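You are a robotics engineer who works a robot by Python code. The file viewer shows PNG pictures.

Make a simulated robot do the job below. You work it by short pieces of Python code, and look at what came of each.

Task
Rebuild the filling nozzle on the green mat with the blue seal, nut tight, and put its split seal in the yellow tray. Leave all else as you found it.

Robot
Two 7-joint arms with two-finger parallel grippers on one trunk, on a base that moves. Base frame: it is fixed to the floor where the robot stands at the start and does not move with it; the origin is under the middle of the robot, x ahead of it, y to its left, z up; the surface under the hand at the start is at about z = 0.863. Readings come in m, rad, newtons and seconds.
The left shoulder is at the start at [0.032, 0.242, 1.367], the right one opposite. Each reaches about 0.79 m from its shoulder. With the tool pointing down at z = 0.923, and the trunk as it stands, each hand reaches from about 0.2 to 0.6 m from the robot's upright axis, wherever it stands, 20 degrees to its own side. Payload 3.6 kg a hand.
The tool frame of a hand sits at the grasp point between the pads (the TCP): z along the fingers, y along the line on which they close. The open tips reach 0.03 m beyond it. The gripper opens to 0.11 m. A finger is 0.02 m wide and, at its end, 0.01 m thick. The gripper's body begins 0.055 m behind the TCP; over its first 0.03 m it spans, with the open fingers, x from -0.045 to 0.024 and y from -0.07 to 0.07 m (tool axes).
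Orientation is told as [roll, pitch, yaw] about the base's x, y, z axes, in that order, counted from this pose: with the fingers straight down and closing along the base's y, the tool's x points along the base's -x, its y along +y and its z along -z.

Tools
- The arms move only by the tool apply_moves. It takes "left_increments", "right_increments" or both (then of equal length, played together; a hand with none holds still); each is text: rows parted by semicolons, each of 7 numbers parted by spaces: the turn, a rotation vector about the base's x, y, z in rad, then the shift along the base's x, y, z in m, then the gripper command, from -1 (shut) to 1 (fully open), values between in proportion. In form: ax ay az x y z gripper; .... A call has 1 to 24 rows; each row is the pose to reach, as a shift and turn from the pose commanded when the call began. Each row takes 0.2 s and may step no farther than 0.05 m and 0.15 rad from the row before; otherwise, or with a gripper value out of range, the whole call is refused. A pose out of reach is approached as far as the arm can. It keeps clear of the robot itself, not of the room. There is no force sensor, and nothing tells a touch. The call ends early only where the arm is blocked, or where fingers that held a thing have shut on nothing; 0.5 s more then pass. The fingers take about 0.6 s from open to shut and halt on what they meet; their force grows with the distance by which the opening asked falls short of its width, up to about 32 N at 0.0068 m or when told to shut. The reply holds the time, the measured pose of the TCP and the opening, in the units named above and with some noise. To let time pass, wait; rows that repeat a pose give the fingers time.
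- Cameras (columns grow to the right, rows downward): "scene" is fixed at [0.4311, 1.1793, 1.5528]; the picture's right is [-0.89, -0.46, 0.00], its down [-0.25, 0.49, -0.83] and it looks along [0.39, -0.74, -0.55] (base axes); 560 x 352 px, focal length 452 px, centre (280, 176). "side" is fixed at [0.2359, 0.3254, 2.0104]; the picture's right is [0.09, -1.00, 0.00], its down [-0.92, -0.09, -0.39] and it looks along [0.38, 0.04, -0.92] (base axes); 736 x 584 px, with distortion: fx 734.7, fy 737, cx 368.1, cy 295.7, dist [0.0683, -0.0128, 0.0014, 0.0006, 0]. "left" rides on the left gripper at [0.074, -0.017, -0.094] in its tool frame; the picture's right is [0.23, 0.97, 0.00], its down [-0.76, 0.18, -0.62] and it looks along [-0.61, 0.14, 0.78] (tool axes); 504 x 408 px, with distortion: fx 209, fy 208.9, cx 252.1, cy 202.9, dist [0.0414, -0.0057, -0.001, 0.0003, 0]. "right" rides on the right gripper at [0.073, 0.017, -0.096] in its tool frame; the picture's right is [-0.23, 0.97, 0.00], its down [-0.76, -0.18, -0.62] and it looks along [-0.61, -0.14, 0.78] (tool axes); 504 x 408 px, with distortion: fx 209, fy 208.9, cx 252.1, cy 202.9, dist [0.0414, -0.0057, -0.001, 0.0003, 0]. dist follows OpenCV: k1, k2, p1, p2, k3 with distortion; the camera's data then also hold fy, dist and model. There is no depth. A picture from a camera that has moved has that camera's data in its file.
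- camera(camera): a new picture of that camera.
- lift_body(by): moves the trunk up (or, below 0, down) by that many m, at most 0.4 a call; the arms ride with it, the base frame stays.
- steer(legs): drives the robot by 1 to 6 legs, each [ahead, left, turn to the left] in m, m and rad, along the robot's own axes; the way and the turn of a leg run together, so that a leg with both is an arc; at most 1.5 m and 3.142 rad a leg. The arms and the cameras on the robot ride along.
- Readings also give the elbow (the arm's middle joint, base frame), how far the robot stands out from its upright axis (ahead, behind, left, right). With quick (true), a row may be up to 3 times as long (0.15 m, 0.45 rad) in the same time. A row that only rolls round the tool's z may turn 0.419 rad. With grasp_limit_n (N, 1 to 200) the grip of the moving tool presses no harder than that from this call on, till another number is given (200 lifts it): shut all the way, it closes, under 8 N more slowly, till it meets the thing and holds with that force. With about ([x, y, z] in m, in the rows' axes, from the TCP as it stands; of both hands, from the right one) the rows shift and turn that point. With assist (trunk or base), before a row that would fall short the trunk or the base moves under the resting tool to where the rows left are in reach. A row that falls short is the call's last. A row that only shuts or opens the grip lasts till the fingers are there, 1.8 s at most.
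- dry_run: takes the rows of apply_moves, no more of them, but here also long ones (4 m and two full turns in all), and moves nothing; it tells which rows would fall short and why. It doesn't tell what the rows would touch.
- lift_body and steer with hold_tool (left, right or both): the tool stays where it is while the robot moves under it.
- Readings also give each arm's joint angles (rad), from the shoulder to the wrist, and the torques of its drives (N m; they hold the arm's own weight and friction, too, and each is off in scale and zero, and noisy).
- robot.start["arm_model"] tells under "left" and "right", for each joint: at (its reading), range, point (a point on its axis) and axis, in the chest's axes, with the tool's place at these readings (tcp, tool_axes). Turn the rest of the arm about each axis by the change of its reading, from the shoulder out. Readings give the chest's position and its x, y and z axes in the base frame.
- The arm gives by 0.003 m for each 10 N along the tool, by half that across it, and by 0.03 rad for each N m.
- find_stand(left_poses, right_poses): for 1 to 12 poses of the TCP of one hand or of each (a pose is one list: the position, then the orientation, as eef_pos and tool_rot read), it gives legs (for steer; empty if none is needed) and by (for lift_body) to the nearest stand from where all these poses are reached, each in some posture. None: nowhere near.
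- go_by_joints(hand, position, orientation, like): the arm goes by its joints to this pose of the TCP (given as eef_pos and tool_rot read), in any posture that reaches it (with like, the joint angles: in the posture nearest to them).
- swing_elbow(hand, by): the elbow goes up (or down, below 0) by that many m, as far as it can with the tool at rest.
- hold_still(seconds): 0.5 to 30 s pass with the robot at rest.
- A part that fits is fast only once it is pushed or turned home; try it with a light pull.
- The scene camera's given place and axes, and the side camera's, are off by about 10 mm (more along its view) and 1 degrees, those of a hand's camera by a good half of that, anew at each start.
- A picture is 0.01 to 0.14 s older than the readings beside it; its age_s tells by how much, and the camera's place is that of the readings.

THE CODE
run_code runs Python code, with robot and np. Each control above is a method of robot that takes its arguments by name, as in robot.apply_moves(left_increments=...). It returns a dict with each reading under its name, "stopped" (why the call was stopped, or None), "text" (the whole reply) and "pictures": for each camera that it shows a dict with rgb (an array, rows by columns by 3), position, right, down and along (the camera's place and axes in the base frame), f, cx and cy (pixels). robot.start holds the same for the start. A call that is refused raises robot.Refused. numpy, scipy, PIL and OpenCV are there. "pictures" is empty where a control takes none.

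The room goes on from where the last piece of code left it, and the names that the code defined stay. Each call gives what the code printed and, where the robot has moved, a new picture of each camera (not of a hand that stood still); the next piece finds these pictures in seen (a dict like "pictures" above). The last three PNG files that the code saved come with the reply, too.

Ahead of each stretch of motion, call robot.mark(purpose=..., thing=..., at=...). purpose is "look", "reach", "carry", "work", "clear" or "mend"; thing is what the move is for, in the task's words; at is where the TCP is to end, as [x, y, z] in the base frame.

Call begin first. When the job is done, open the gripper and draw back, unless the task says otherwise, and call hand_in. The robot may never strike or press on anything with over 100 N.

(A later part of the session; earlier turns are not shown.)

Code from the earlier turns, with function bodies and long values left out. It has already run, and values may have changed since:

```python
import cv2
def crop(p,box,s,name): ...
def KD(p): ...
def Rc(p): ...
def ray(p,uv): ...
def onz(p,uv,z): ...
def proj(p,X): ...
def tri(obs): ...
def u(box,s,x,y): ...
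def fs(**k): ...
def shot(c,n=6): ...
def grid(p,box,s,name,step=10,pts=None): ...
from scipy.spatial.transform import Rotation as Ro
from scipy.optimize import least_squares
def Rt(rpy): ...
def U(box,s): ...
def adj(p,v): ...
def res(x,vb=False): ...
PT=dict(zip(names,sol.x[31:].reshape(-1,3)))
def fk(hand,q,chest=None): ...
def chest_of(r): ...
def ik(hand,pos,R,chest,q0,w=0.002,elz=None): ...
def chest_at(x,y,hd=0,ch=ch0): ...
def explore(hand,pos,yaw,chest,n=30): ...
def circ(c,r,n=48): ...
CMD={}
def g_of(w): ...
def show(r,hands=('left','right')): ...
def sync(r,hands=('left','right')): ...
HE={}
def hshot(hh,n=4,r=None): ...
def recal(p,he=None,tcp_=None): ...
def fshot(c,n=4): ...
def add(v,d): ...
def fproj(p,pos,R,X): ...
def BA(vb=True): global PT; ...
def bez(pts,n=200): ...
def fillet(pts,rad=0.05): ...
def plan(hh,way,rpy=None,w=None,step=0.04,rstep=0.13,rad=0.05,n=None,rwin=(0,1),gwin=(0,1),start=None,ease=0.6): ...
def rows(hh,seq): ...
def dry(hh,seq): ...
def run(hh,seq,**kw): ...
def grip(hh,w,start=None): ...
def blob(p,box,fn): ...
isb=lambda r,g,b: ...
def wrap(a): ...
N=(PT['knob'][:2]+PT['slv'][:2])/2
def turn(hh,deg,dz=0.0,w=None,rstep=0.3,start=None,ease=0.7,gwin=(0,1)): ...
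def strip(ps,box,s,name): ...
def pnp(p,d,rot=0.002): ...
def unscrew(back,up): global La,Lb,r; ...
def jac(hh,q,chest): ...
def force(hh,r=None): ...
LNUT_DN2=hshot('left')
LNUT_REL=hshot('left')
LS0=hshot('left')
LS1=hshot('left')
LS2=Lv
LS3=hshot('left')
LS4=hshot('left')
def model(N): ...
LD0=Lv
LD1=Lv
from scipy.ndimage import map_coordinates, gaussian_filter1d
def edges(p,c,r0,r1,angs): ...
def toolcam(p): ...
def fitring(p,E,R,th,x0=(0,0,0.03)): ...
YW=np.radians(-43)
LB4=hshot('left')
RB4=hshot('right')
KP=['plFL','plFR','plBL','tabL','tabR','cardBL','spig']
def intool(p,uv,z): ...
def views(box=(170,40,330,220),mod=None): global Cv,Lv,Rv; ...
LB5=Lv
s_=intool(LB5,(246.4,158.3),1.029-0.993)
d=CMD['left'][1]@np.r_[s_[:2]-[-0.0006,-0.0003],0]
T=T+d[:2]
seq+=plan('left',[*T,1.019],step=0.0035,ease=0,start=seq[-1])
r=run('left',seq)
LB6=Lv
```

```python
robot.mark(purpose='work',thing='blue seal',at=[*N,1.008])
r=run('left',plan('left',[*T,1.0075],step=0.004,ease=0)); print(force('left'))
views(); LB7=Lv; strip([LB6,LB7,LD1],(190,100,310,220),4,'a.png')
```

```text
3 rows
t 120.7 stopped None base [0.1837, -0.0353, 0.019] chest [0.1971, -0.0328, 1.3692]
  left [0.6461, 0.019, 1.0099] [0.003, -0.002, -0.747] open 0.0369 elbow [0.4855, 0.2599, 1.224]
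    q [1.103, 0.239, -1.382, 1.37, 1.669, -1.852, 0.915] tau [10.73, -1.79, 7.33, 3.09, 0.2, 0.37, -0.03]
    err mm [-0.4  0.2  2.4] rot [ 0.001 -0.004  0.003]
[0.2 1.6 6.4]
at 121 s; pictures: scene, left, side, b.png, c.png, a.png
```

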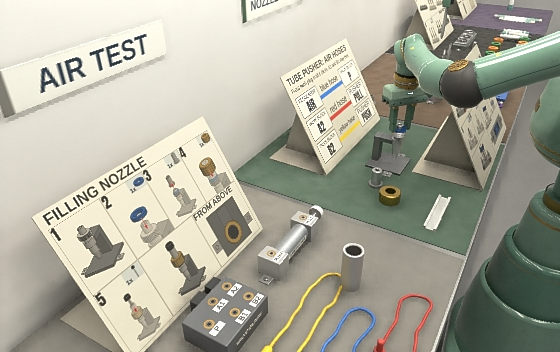

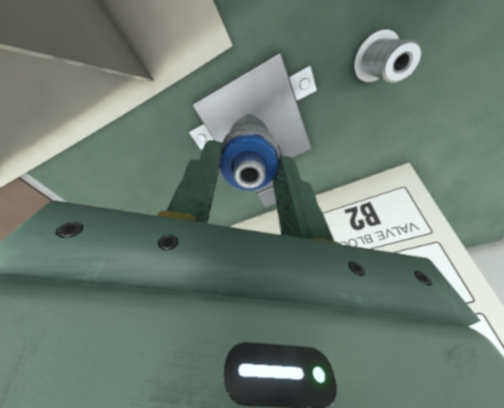

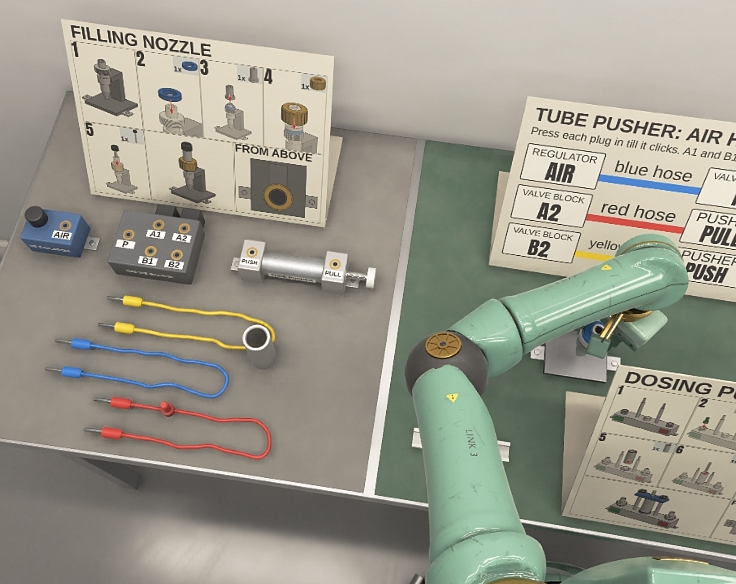

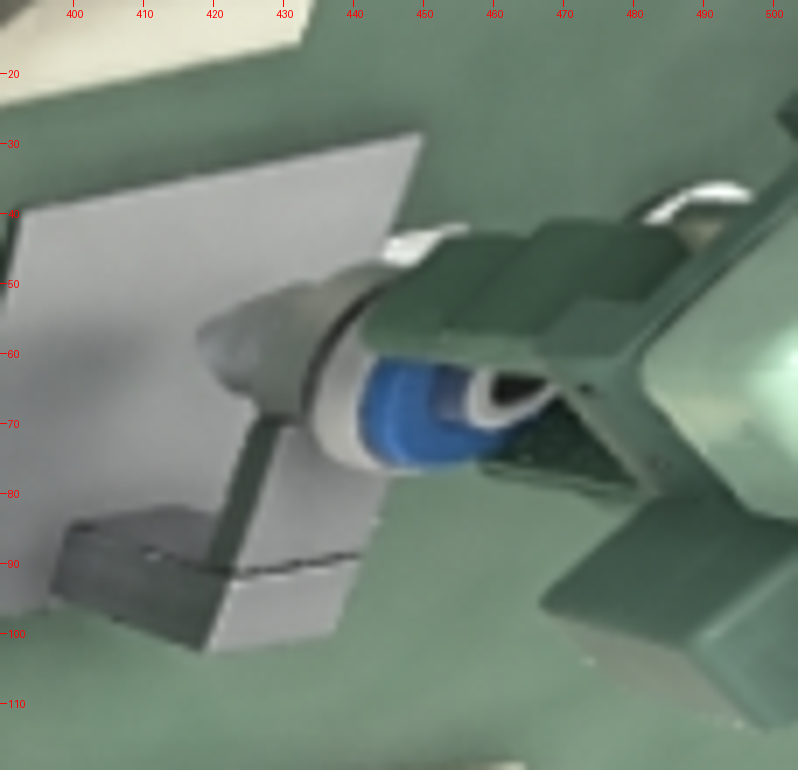

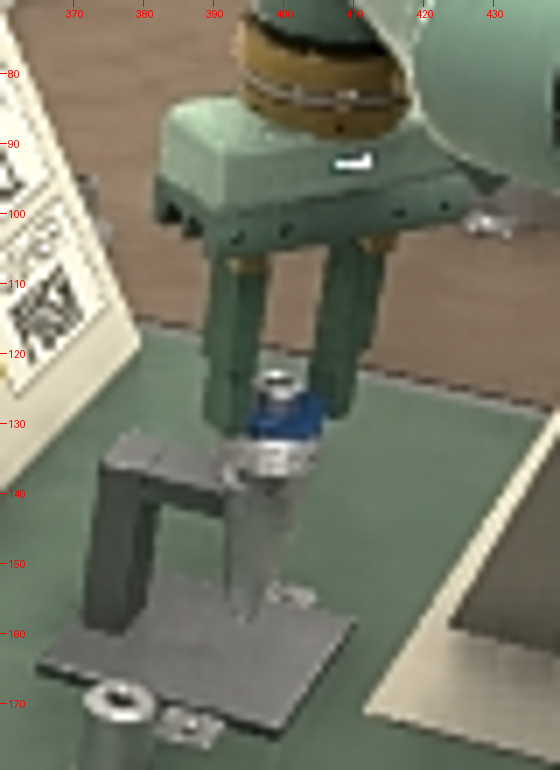

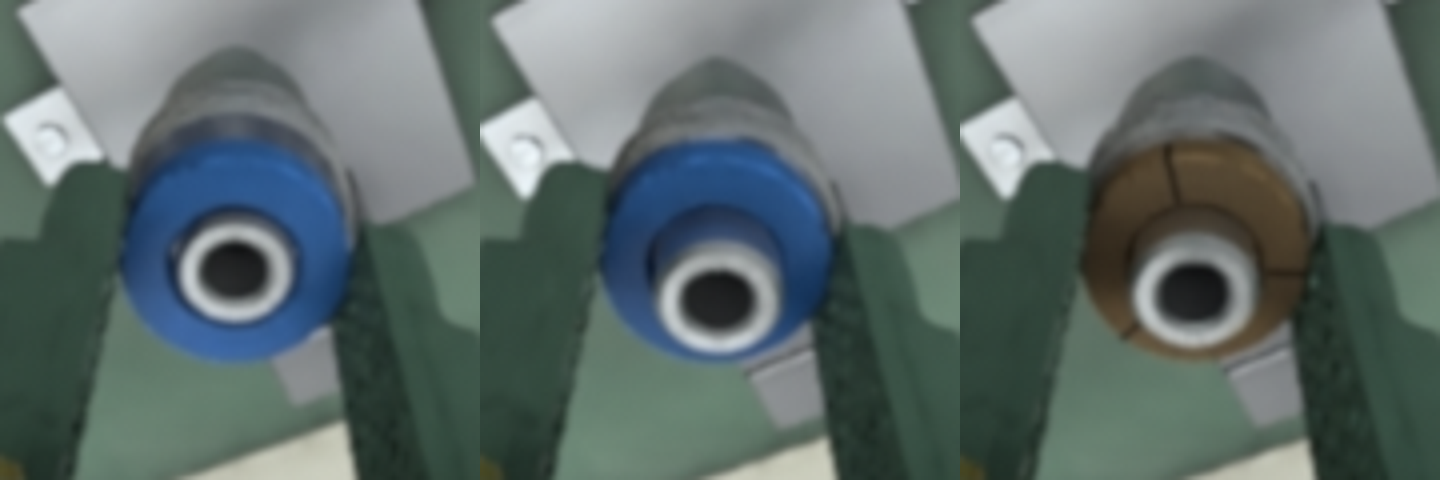

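```python
robot.mark(purpose='clear',thing='blue seal',at=[*N,1.01])
seq=[(np.array([*T,1.010]),CMD['left'][1],-1.0)]; seq+=grip('left',0.054,seq[-1])
r=run('left',seq)
SG=np.array([0.6650,0.1443])
robot.mark(purpose='reach',thing='nozzle sleeve',at=[*SG,0.9025])
r=run('left',plan('left',[[*T,1.058],[*SG,1.058],[*SG,0.9025]],step=0.04,rad=0.05),grasp_limit_n=200)
views(); LS5=Lv; strip([LS4,LS5],(180,100,320,240),4,'a.png')
def darkc(p,c,rad=13,frac=0.5):
    g=p['rgb'].astype(float).mean(2); ys,xs=np.mgrid[:g.shape[0],:g.shape[1]]
    for _ in range(4):
        m=(xs-c[0])**2+(ys-c[1])**2<rad**2; lo,hi=np.percentile(g[m],10),np.percentile(g[m],90)
        w=np.clip(((lo+frac*(hi-lo))-g)/(0.2*(hi-lo))+0.5,0,1)*m; c=((w*xs).sum()/w.sum(),(w*ys).sum()/w.sum())
    return np.array(c)
for nm,p in [('LS1',LS1),('LS2',LS2),('LS3',LS3),('LS4',LS4),('LS5',LS5)]: print(nm,darkc(p,(249,195),14,0.3))
```

```text
2 rows
t 121.6 stopped None base [0.1837, -0.0353, 0.018] chest [0.1975, -0.033, 1.3691]
  left [0.6467, 0.0195, 1.0093] [0.003, -0.001, -0.747] open 0.0539 elbow [0.485, 0.2625, 1.2226]
    q [1.105, 0.241, -1.382, 1.372, 1.672, -1.854, 0.916] tau [13.26, -1.73, 8.51, 3.54, 0.02, 0.06, -0.02]
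    err mm [ 0.2  0.7 -0.7] rot [ 0.002 -0.003  0.003]
10 rows
t 124.1 stopped None base [0.1837, -0.0353, 0.019] chest [0.1974, -0.0329, 1.3687]
  left [0.6624, 0.1455, 0.9025] [0.001, -0.001, -0.747] open 0.0539 elbow [0.4424, 0.3129, 1.1814]
    q [0.901, 0.408, -1.285, 1.18, 1.443, -1.564, 0.449] tau [12.08, 0.41, 6.92, 4.02, -0.1, 0.11, 0.07]
    err mm [-2.6  1.2  0. ] rot [ 0.    -0.001  0.003]
LS1 [248.7121 195.0003]
LS2 [248.7951 195.0948]
LS3 [249.157  195.3275]
LS4 [248.4367 195.0205]
LS5 [250.2397 196.4699]
at 124 s; pictures: scene, left, side, b.png, c.png, a.png
```

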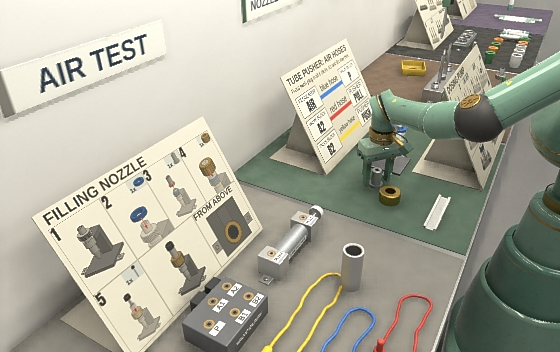

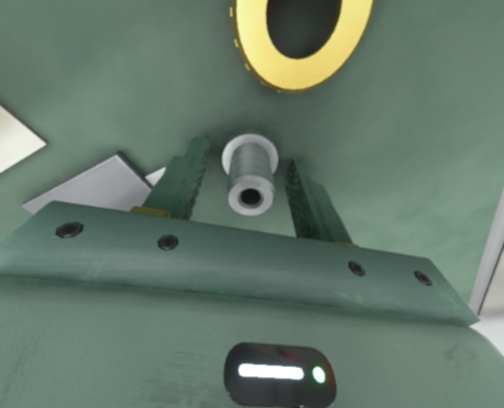

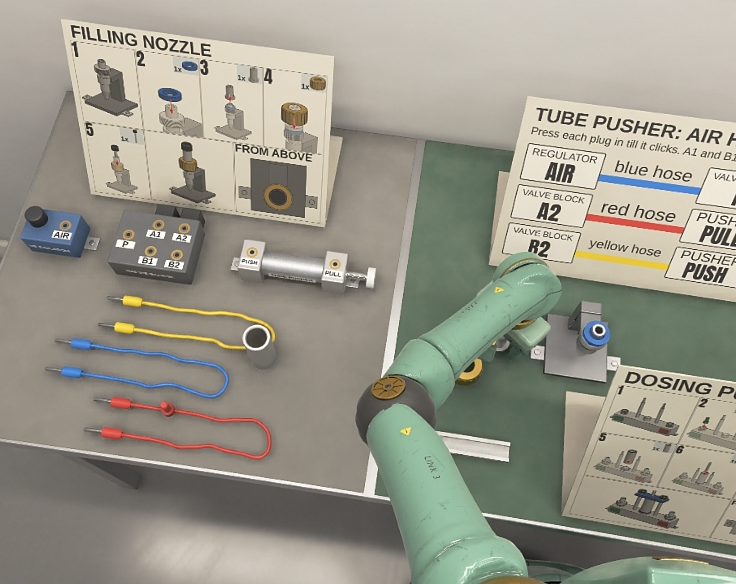

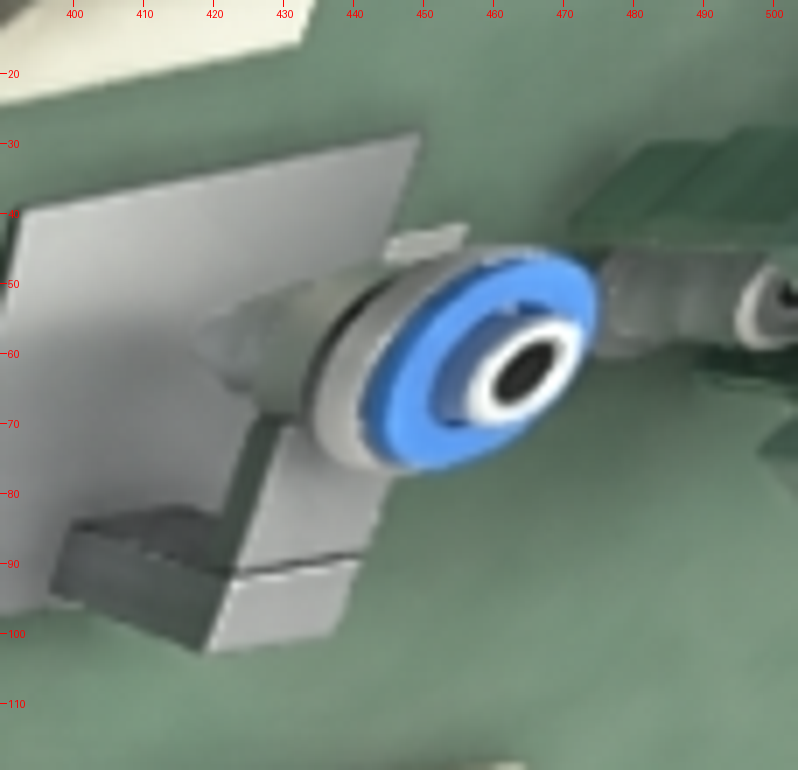

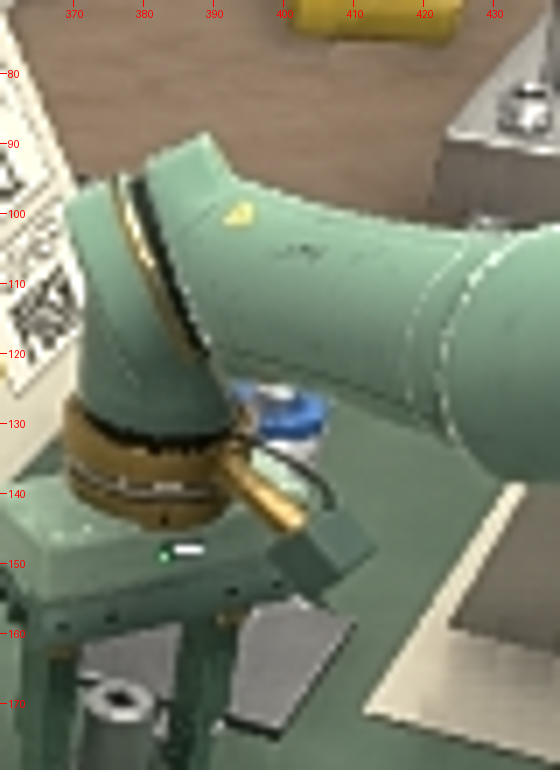

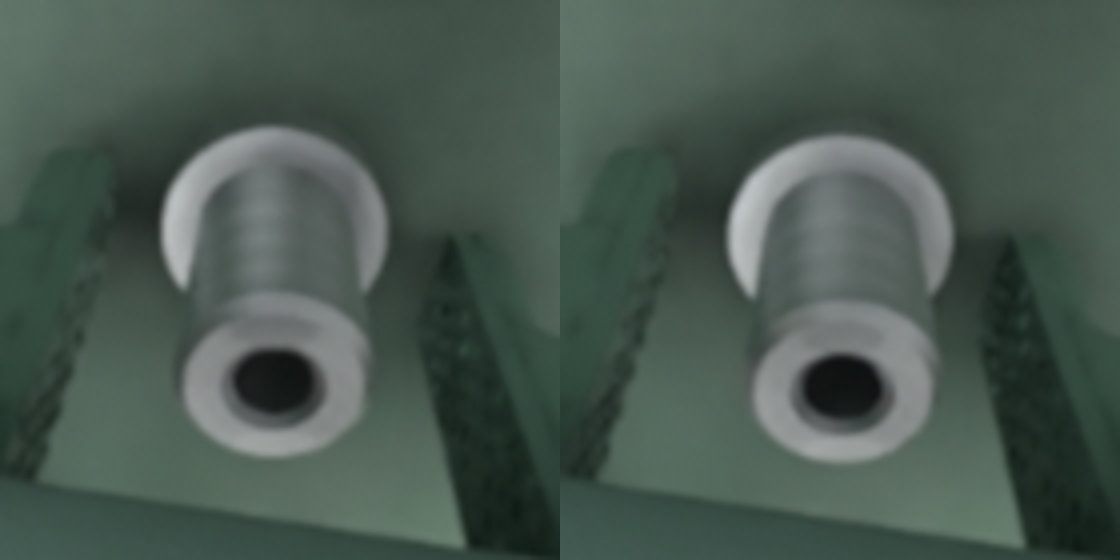

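```python
SG=SG+[0.0012,-0.0004]
seq=[(np.array([*SG,0.9025]),CMD['left'][1],g_of(0.04))]; seq+=grip('left',0,seq[-1])
r=run('left',seq); LS6=hshot('left'); print(darkc(LS6,(249,195),14,0.3)); zS=r['left_eef_pos'][2]
robot.mark(purpose='carry',thing='nozzle sleeve',at=[*N,1.025])
T=np.array([0.6470,0.0188])
r=run('left',plan('left',[[*SG,1.075],[*T,1.075],[*T,1.042]],step=0.04,rad=0.05,ease=0.8)); print(force('left'))
views(mod=np.vstack([circ([*N,0.983],0.019,36)]+[PT[n] for n in KP])); LS7=Lv; print(darkc(LS7,(249,195),14,0.3))
```

```text
2 rows
t 124.7 stopped None base [0.1837, -0.0353, 0.019] chest [0.1974, -0.0327, 1.3686]
  left [0.6651, 0.1455, 0.9026] [-0.001, 0.001, -0.749] open 0.0262 elbow [0.4442, 0.3116, 1.183]
    q [0.902, 0.405, -1.285, 1.169, 1.443, -1.562, 0.442] tau [12.92, -0.29, 7.65, 4.03, -0.05, 0.08, 0.03]
    err mm [-1.1  1.6  0.1] rot [-0.     0.001  0.001]
[248.5337 196.9991]
12 rows
t 127.6 stopped None base [0.1837, -0.0353, 0.018] chest [0.1975, -0.0331, 1.3687]
  left [0.6464, 0.0179, 1.0415] [-0.001, 0.001, -0.749] open 0.0262 elbow [0.4942, 0.2637, 1.2439]
    q [1.164, 0.255, -1.374, 1.426, 1.763, -1.929, 0.984] tau [13.12, -0.87, 9.43, 3.8, -0.1, 0.08, 0.02]
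    err mm [-0.6 -0.9 -0.5] rot [-0.     0.001  0.001]
[-0.2  0.1  0.9]
[248.5574 196.9113]
at 128 s; pictures: scene, left, side, a.png, b.png, c.png
```

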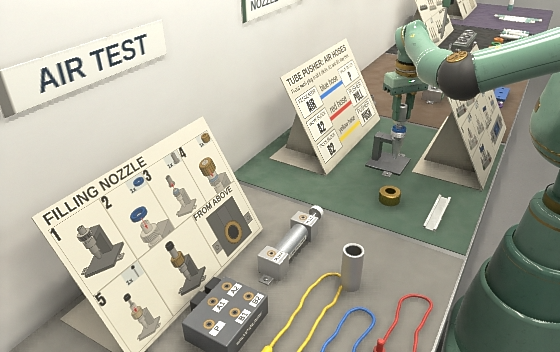

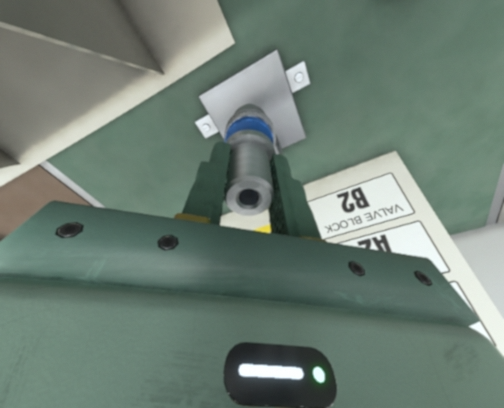

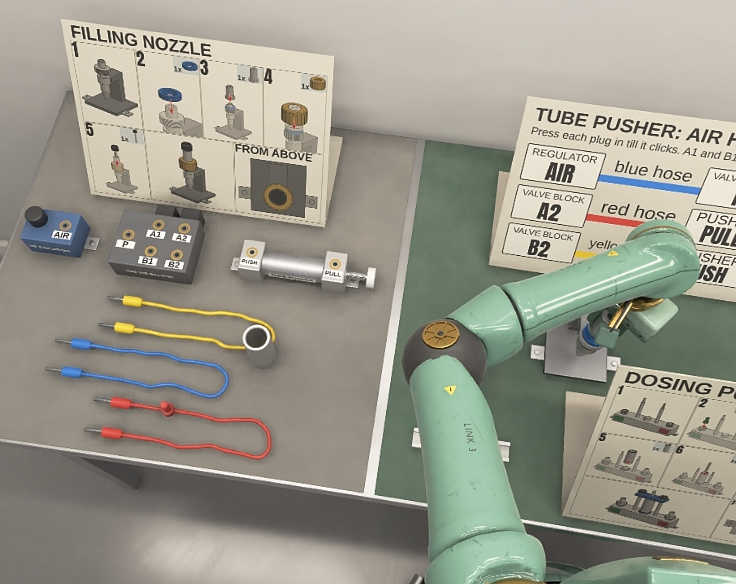

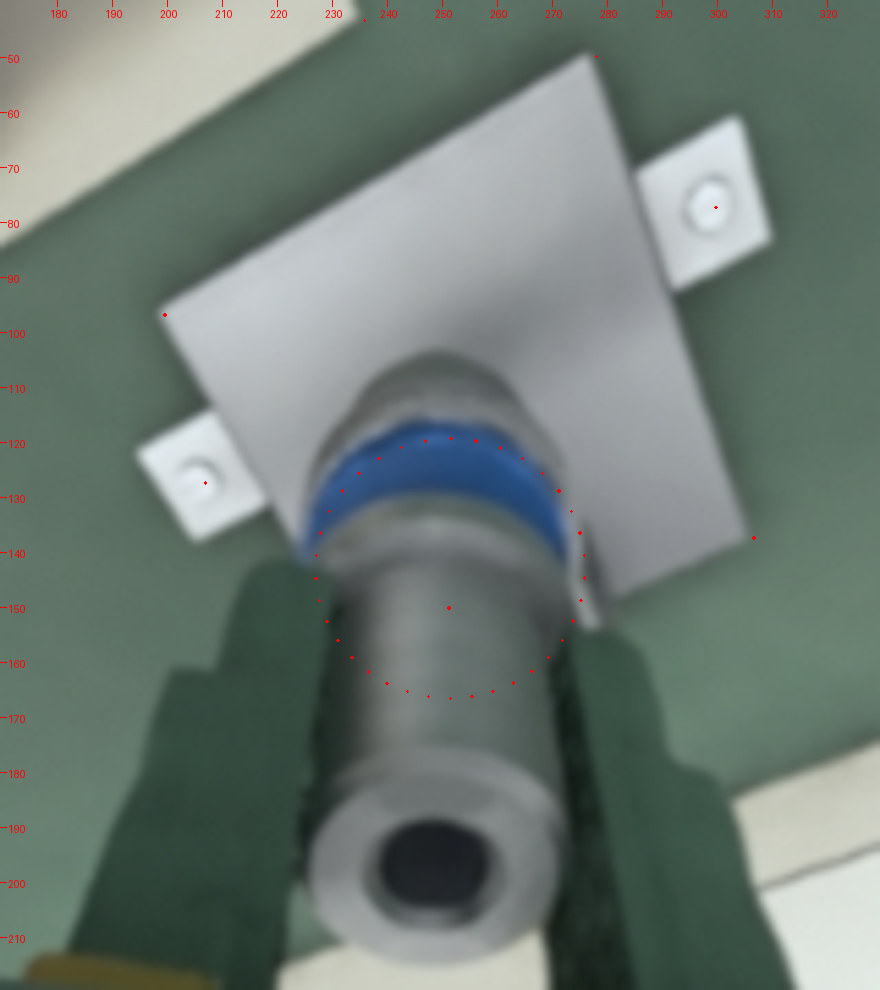

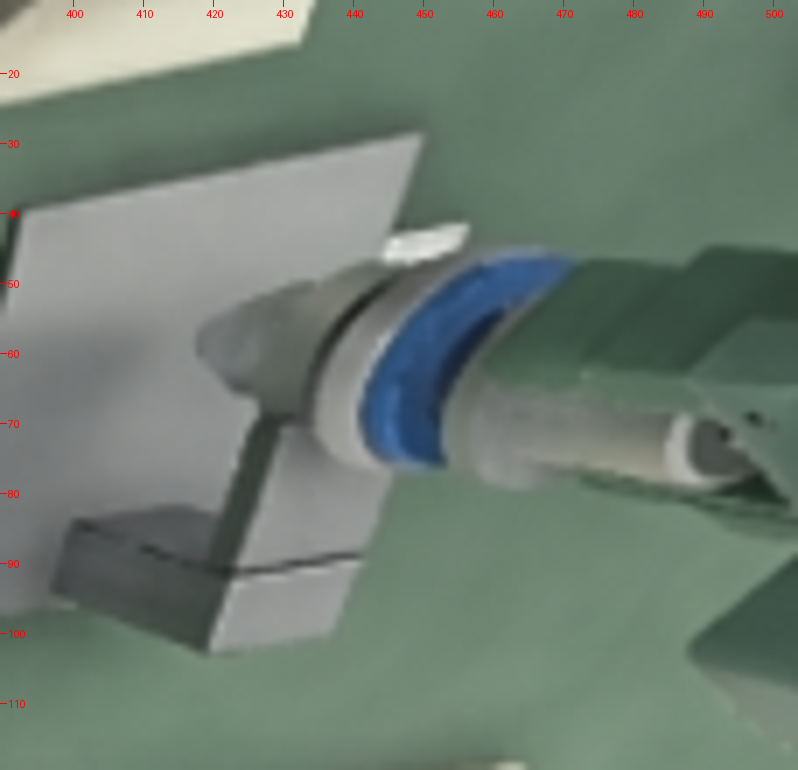

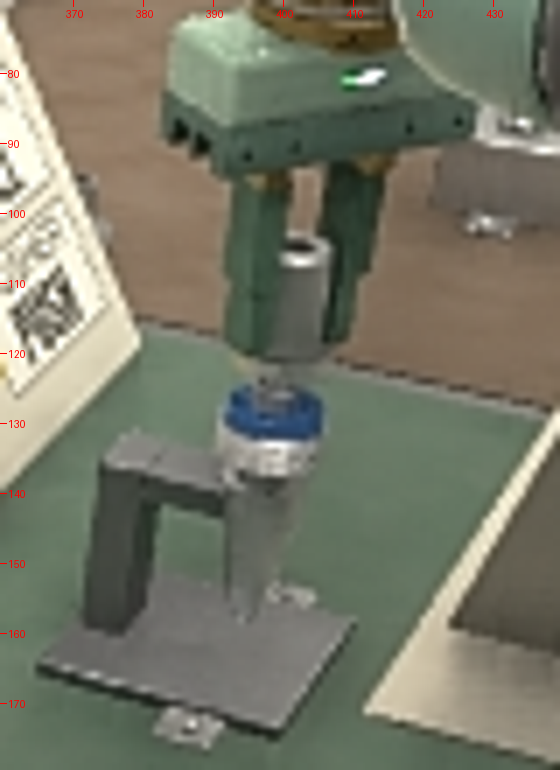

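```python
def patch(p,X,half,res_):
    a=np.arange(-half,half+1e-9,res_); gx,gy=np.meshgrid(a,a); pts=np.c_[X[0]+gx.ravel(),X[1]+gy.ravel(),np.full(gx.size,X[2])]
    uv=fproj(p,p['position'],Rc(p),pts); g=p['rgb'].astype(np.float32).mean(2)
    return map_coordinates(g,[uv[:,1],uv[:,0]],order=3).reshape(gx.shape).astype(np.float32)
def relpose(ref,cur,feats=('plFL','plFR','plBL','tabL','cardBL','tpBL'),vb=True):
    Xs=[];uvs=[]
    for n in feats:
        X=PT[n]; half=0.012 if n.startswith('tab') else 0.009
        a=patch(ref,X,half,0.0004); b=patch(cur,X,half+0.004,0.0004); W=np.array([[1,0,10],[0,1,10]],np.float32)
        try: cc_,W=cv2.findTransformECC(a,b,W,cv2.MOTION_TRANSLATION,(3,100,1e-6),None,1)
        except cv2.error: continue
        dd=(W[:,2]-10)*0.0004
        if vb: print('  ',n,round(cc_,3),(dd*1000).round(2))
        if cc_>0.93: Xs.append(X); uvs.append(fproj(cur,cur['position'],Rc(cur),X+[dd[0],dd[1],0])[0])
    Xs=np.array(Xs);uvs=np.array(uvs); t,R=cur['tcp']; a,B=HE[cur['hand']]
    def f(x):
        R2_=Ro.from_rotvec(x[3:]).as_matrix()@R
        return np.r_[(fproj(cur,t+x[:3]+R2_@a,R2_@B,Xs)-uvs).ravel()/0.15,x[3:]/0.0012,x[:3]/0.001]
    s=least_squares(f,np.zeros(6),x_scale=1e-3,loss='soft_l1')
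    if vb: print('  corr',(s.x*1000).round(2),'res',np.abs(s.fun[:-6]).max()*0.15)
    return t+s.x[:3],Ro.from_rotvec(s.x[3:]).as_matrix()@R
SPG=onz(LD0,darkc(LD0,(248,164.5),12,0.4),0.993); print('spigot by LD0',SPG)
for nm,p,c in [('LD1',LD1,(248,172.4)),('LB6',LB6,(248,167)),('LB7',LB7,(249,174)),('LB4',LB4,(232,110)),('LS0',LS0,None),('LS1',LS1,None),('LS7',LS7,None)]:
    t,R=relpose(LD0,p,vb=nm in('LS7',)); print(nm,t,'spigot in tool',R.T@(SPG-t)*1000)
    if c: print('    seen at',onz(recal(p,tcp_=(t,R)),darkc(p,c,12 if nm!='LB4' else 8,0.4),0.993))
print(intool(LS1,(248.7,195.0),-0.008)*1000,intool(LS7,(248.56,196.9),-0.008)*1000)
```

```text
spigot by LD0 [0.6472 0.0201 0.993 ]
LD1 [0.6474 0.0203 1.0088] spigot in tool [-0.0568 -0.2682 15.8438]
    seen at [0.6472 0.02   0.993 ]
LB6 [0.6462 0.0207 1.0177] spigot in tool [-1.0615  0.2692 24.6535]
    seen at [0.647  0.0199 0.993 ]
LB7 [0.6461 0.0201 1.0081] spigot in tool [-0.8025  0.7114 15.1479]
    seen at [0.647  0.0199 0.993 ]
LB4 [0.6586 0.0333 1.129 ] spigot in tool [ -0.3517 -17.2775 136.0513]
    seen at [0.6473 0.0199 0.993 ]
LS0 [0.6492 0.0211 1.0245] spigot in tool [ 0.7526 -1.9837 31.4765]
LS1 [0.6482 0.0202 1.0252] spigot in tool [ 0.7423 -0.6165 32.1618]
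   plFL 0.999 [-0.81 -1.54]
   plFR 0.999 [-0.89 -1.69]
   plBL 0.994 [-0.61 -1.41]
   tabL 0.993 [-0.72 -1.61]
   cardBL 0.999 [-0.7  -1.52]
   tpBL 0.998 [-0.91 -1.91]
  corr [ 0.69  1.48  0.05  0.59 -0.41  0.63] res 0.20882170340024686
LS7 [0.6471 0.0194 1.0415] spigot in tool [ 0.3618  0.6265 48.5459]
[ 0.5961 -0.1556 -8.    ] [-0.6556  0.0471 -8.    ]
at 128 s; pictures: none, as the robot has not moved
```

```python
T=T+[-0.00025,0.001]
seq=plan('left',[*T,1.039],step=0.005,ease=0); seq+=plan('left',[*T,1.029],step=0.0035,ease=0,start=seq[-1])
r=run('left',seq); F=force('left'); print(F)
LS8=hshot('left'); t,R=relpose(LD0,LS8,vb=False); print(t,R.T@(SPG-t)*1000,darkc(LS8,(249,195),14,0.3))
if F[2]<5 and t[2]<1.031:
    robot.mark(purpose='work',thing='nozzle sleeve',at=[*N,1.024])
    r=run('left',plan('left',[*T,1.020],step=0.0035,ease=0)); print(force('left'))
views(); LS9=Lv; t,R=relpose(LD0,LS9,vb=False); print(t,R.T@(SPG-t)*1000,darkc(LS9,(249,195),14,0.3))
strip([LS8,LS9,LS1],(190,90,310,220),4,'a.png')
```

```text
4 rows
t 128.8 stopped None base [0.1838, -0.0353, 0.018] chest [0.1976, -0.0341, 1.3687]
  left [0.6468, 0.0206, 1.0288] [0.0, -0.003, -0.747] open 0.0262 elbow [0.4872, 0.2673, 1.2391]
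    q [1.138, 0.255, -1.375, 1.414, 1.724, -1.899, 0.96] tau [12.64, -1.21, 8.82, 3.54, 0.25, -0.02, -0.08]
    err mm [ 0.   0.8 -0.2] rot [-0.002 -0.002  0.003]
[ 1.8 -0.6  0.6]
[0.6461 0.021  1.0283] [-1.3344  0.1275 35.3064] [248.4686 196.8615]
3 rows
t 129.7 stopped None base [0.1837, -0.0353, 0.019] chest [0.196, -0.033, 1.3696]
  left [0.6463, 0.0209, 1.0251] [0.001, -0.001, -0.747] open 0.0262 elbow [0.4905, 0.2637, 1.2321]
    q [1.129, 0.25, -1.374, 1.396, 1.71, -1.89, 0.942] tau [9.36, -0.29, 4.24, 2.11, 0.31, 0.02, 0.03]
    err mm [-0.5  1.1  5.1] rot [ 0.    -0.001  0.003]
[ 1.9 -0.8 10.6]
[0.6462 0.0208 1.024 ] [-1.1705  0.1794 31.0401] [248.5496 196.9554]
at 130 s; pictures: scene, left, side, b.png, c.png, a.png
```

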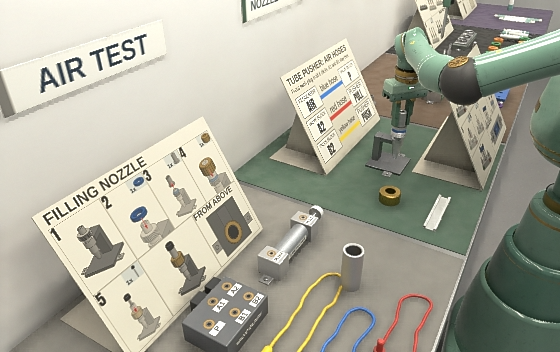

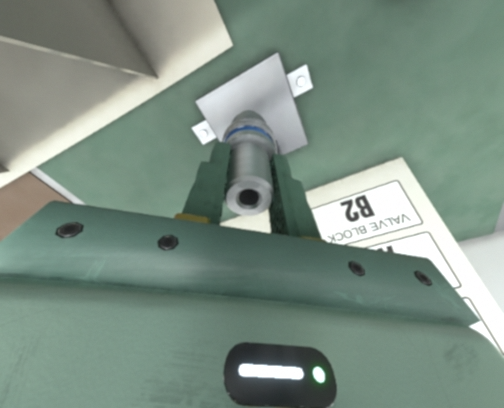

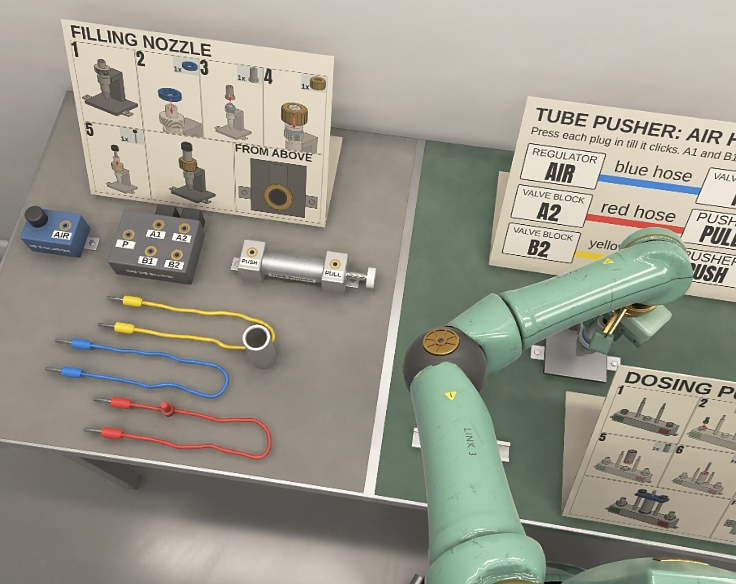

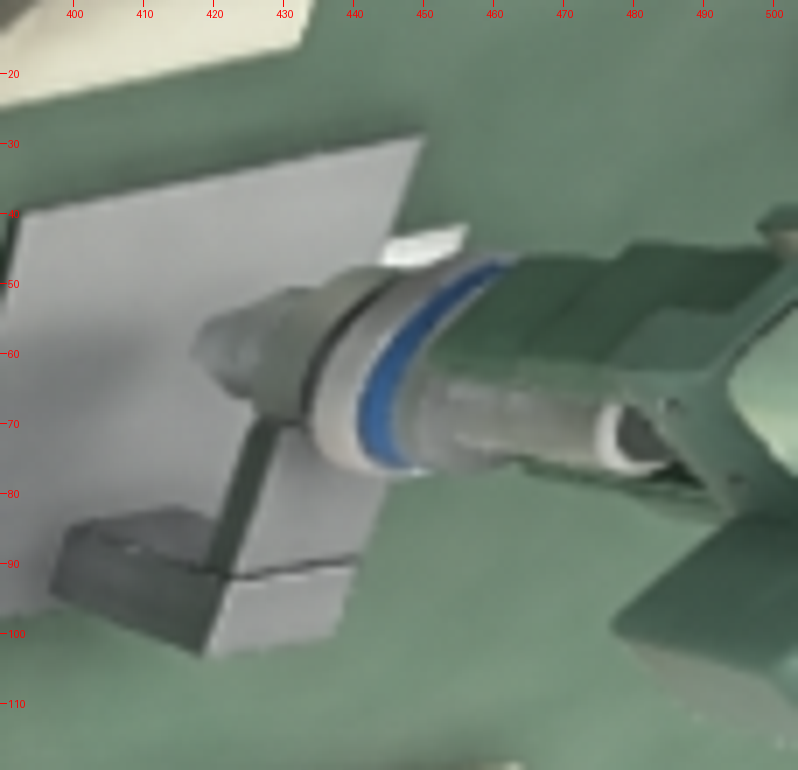

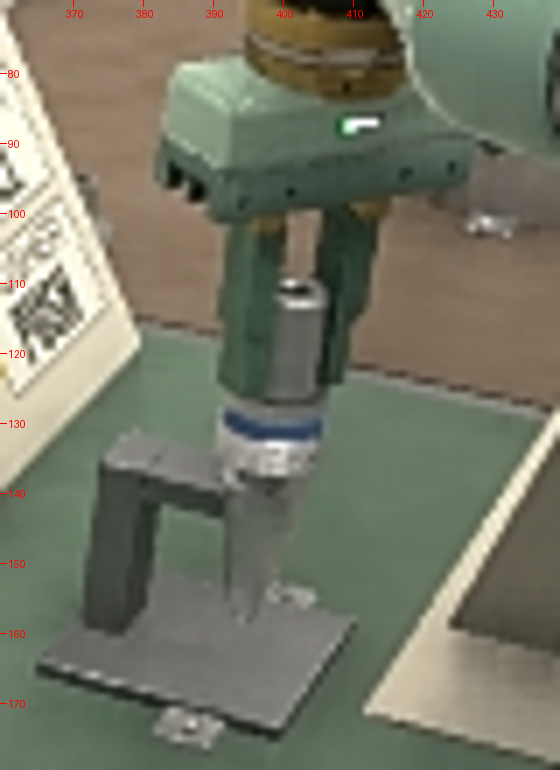

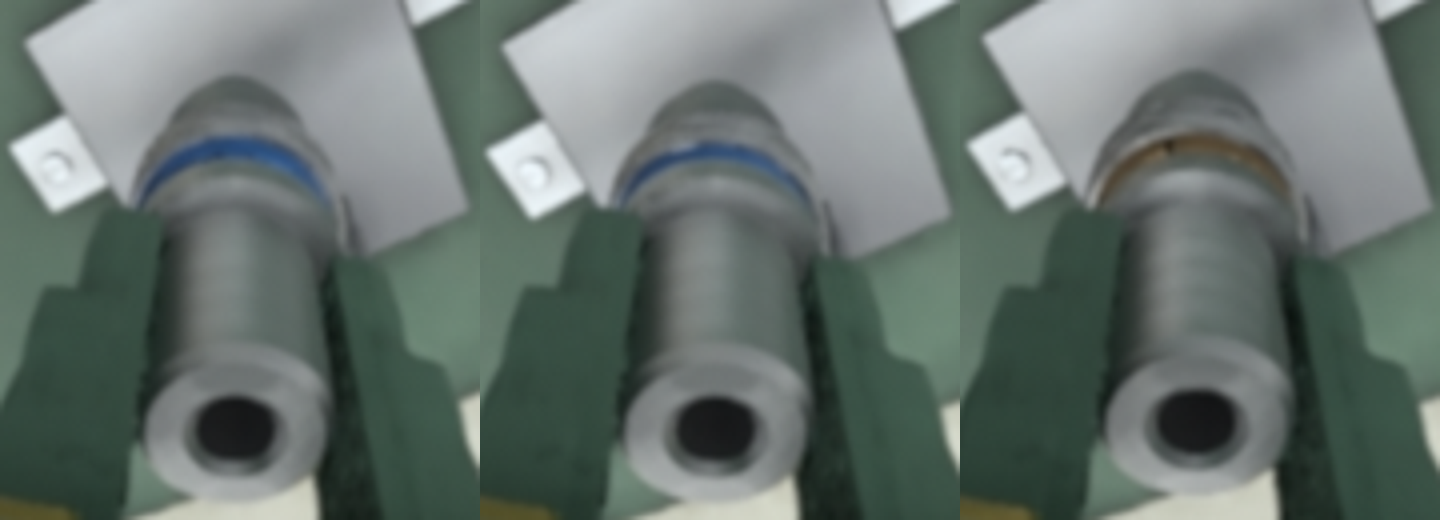

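```python
robot.mark(purpose='clear',thing='nozzle sleeve',at=[*N,1.025])
seq=[(np.array([*T,1.0245]),CMD['left'][1],-1.0)]; seq+=grip('left',0.052,seq[-1])
r=run('left',seq); LS10=hshot('left'); t,R=relpose(LD0,LS10,vb=False)
SLV=onz(recal(LS10,tcp_=(t,R)),darkc(LS10,(249,196),14,0.3),1.0327); t0_,R0__=relpose(LD0,LS0,vb=False)
print('sleeve top now',SLV,'before',onz(recal(LS0,tcp_=(t0_,R0__)),darkc(LS0,(245,196),14,0.3),1.0327))
NG=np.array([0.6120,0.1990])
robot.mark(purpose='reach',thing='nozzle nut',at=[*NG,0.895])
r=run('left',plan('left',[[*T,1.09],[*NG,1.09],[*NG,0.895]],w=0.074,step=0.045,rad=0.06,gwin=(0.1,0.5)))
views(); LN1=Lv; strip([LNUT_REL,LN1],(170,90,330,240),4,'a.png')
```

```text
2 rows
t 130.5 stopped None base [0.1837, -0.0353, 0.019] chest [0.1982, -0.0339, 1.3696]
  left [0.6469, 0.021, 1.0238] [-0.001, -0.001, -0.752] open 0.0522 elbow [0.4882, 0.2644, 1.2286]
    q [1.129, 0.25, -1.375, 1.398, 1.71, -1.888, 0.942] tau [13.51, -1.59, 8.91, 3.29, 0.03, 0.03, 0.0]
    err mm [ 0.1  1.2 -0.7] rot [-0.001 -0.    -0.002]
sleeve top now [0.6462 0.0206 1.0327] before [0.6478 0.0193 1.0327]
12 rows
t 133.3 stopped None base [0.1837, -0.0353, 0.019] chest [0.1984, -0.033, 1.3698]
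  left [0.612, 0.2025, 0.8949] [0.0, 0.005, -0.749] open 0.074 elbow [0.3997, 0.3735, 1.181]
    q [0.789, 0.632, -1.257, 1.44, 1.408, -1.546, 0.475] tau [9.98, 1.74, 7.43, 4.19, -0.12, 0.09, 0.04]
    err mm [ 0.   3.5 -0.1] rot [0.003 0.004 0.001]
at 133 s; pictures: scene, left, side, b.png, c.png, a.png
```

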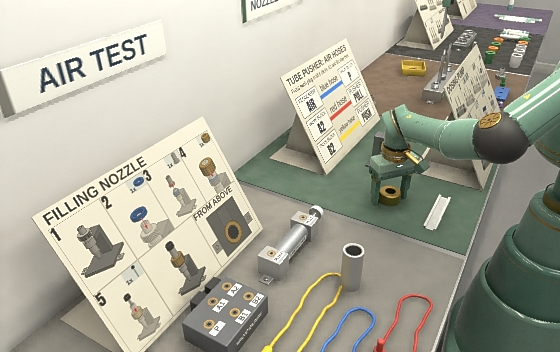

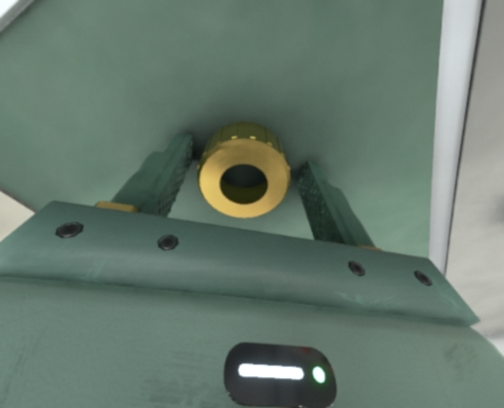

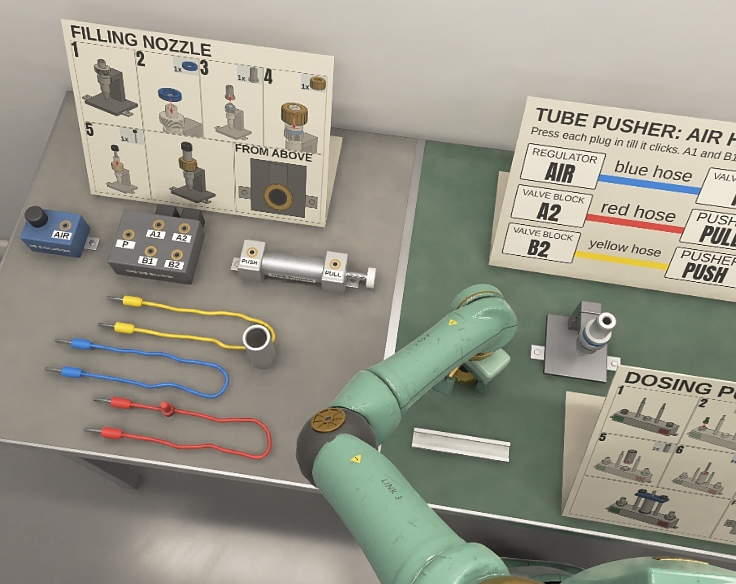

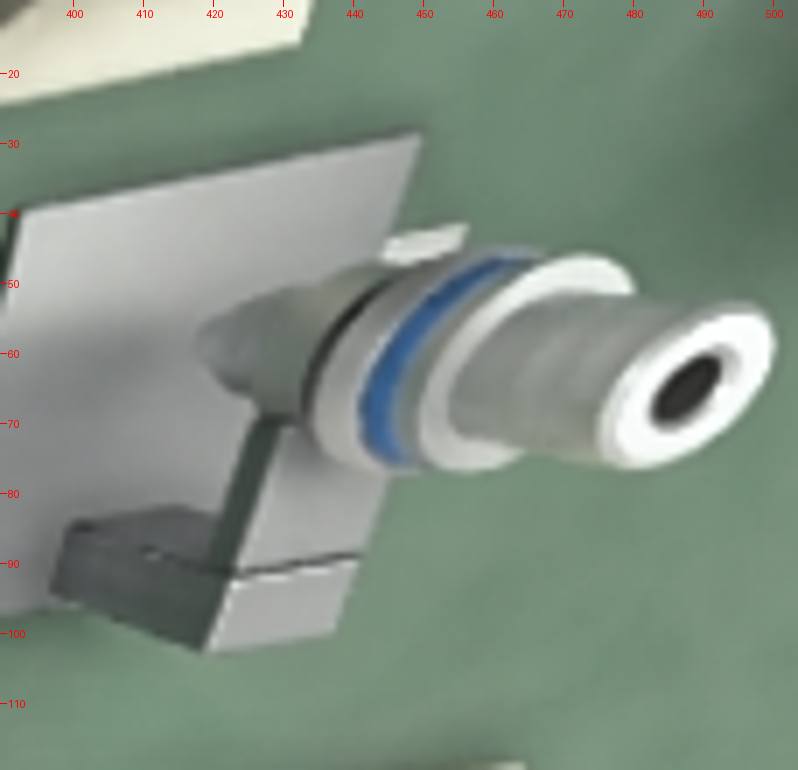

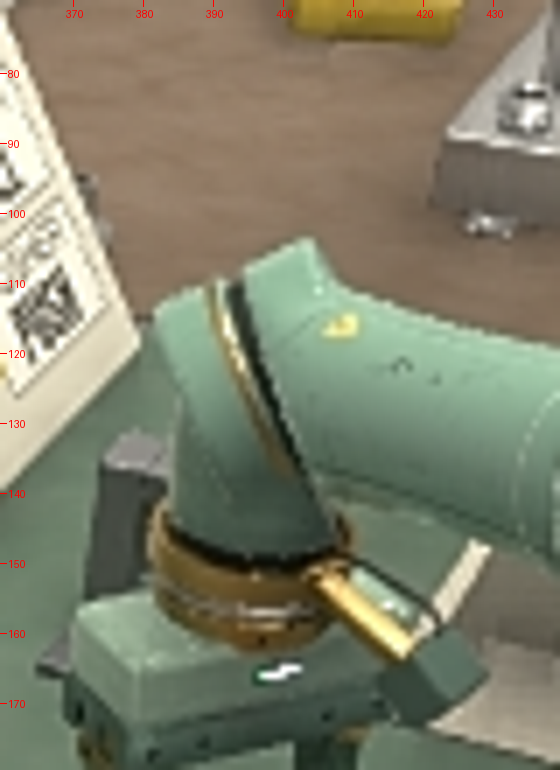

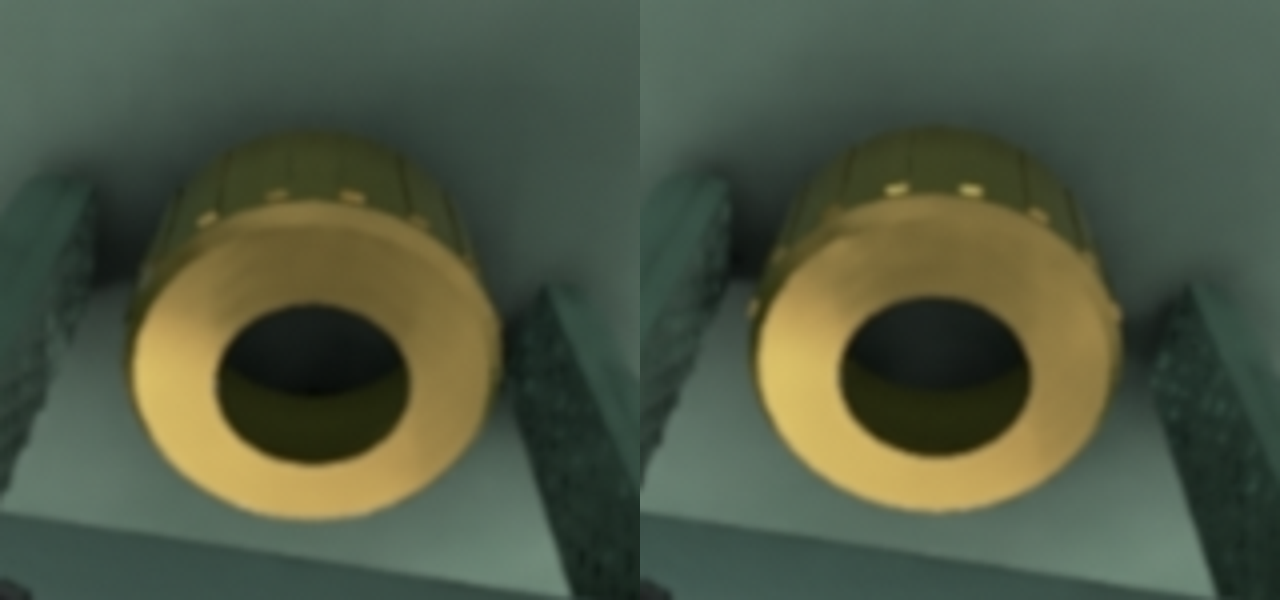

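```python
def holec(p):
    E=edges(p,darkc(p,(247,185),30,0.5),15,29,np.arange(0,360,6)).astype(np.float32); (cx,cy),ax,_=cv2.fitEllipse(E); return np.array([cx,cy]),np.round(ax,2)
c0,a0=holec(LNUT_DN2); c1,a1=holec(LN1); print(c0,a0,c1,a1)
o0=intool(LNUT_DN2,c0,0.0045); o1=intool(LN1,c1,0.0066); print(o0*1000,o1*1000)
d=CMD['left'][1]@np.r_[o1[:2],0]; print(d); assert np.linalg.norm(d)<0.004
NG=NG+d[:2]
seq=[(np.array([*NG,0.894]),CMD['left'][1],g_of(0.066))]; seq+=grip('left',0,seq[-1])
r=run('left',seq); LN2=hshot('left'); c2,a2=holec(LN2); zN=r['left_eef_pos'][2]; print(c2,a2,intool(LN2,c2,zN-0.8883)*1000)
robot.mark(purpose='carry',thing='nozzle nut',at=[*N,1.006])
T=np.array([0.6466,0.0198])
r=run('left',plan('left',[[*NG,1.11],[*T,1.11],[*T,1.076]],step=0.04,rad=0.06,ease=0.8)); print(force('left'))
views(); LN3=Lv; t,R=relpose(LD0,LN3); print(t,'spigot in tool',R.T@(SPG-t)*1000,'sleeve in tool',R.T@(SLV-t)*1000)
```

```text
[248.2728 185.8143] [40.23 48.63] [243.2847 183.6831] [40.1  48.05]
[-2.0259  0.179   4.5   ] [-2.5849 -2.7227  6.6   ]
[ 0.     -0.0038  0.    ]
2 rows
t 134.3 stopped None base [0.1837, -0.0353, 0.019] chest [0.1981, -0.033, 1.3698]
  left [0.6113, 0.1972, 0.8945] [-0.002, 0.005, -0.749] open 0.0528 elbow [0.4051, 0.3719, 1.1798]
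    q [0.792, 0.62, -1.26, 1.435, 1.408, -1.55, 0.483] tau [10.73, 1.12, 7.23, 3.7, -0.05, 0.02, 0.04]
    err mm [-0.7  2.   0.5] rot [0.002 0.005 0.001]
[248.6709 182.5881] [40.68 48.31] [-0.8747  0.1612  6.2   ]
15 rows
t 137.7 stopped None base [0.1837, -0.0353, 0.018] chest [0.197, -0.0333, 1.3696]
  left [0.6455, 0.0221, 1.0767] [0.002, 0.003, -0.749] open 0.053 elbow [0.4997, 0.2697, 1.2588]
    q [1.22, 0.274, -1.356, 1.484, 1.859, -2.011, 1.056] tau [14.07, -0.7, 10.63, 3.45, 0.03, 0.07, 0.01]
    err mm [-1.1  2.3  0.7] rot [0.004 0.001 0.001]
[ 0.4 -0.3 -1.7]
   plFL 0.998 [0.13 0.68]
   plFR 0.998 [0.05 0.01]
   plBL 0.99 [0.91 0.74]
   tabL 0.986 [0.31 0.8 ]
   cardBL 0.997 [0.2  0.46]
   tpBL 0.996 [0.97 1.14]
  corr [-0.06 -0.6  -1.5  -0.   -0.03 -0.27] res 0.16889516410969918
[0.6454 0.0215 1.0752] spigot in tool [-2.4837  0.0229 82.1946] sleeve in tool [-1.3112 -0.2241 42.4974]
at 138 s; pictures: scene, left, side, a.png, b.png, c.png
```

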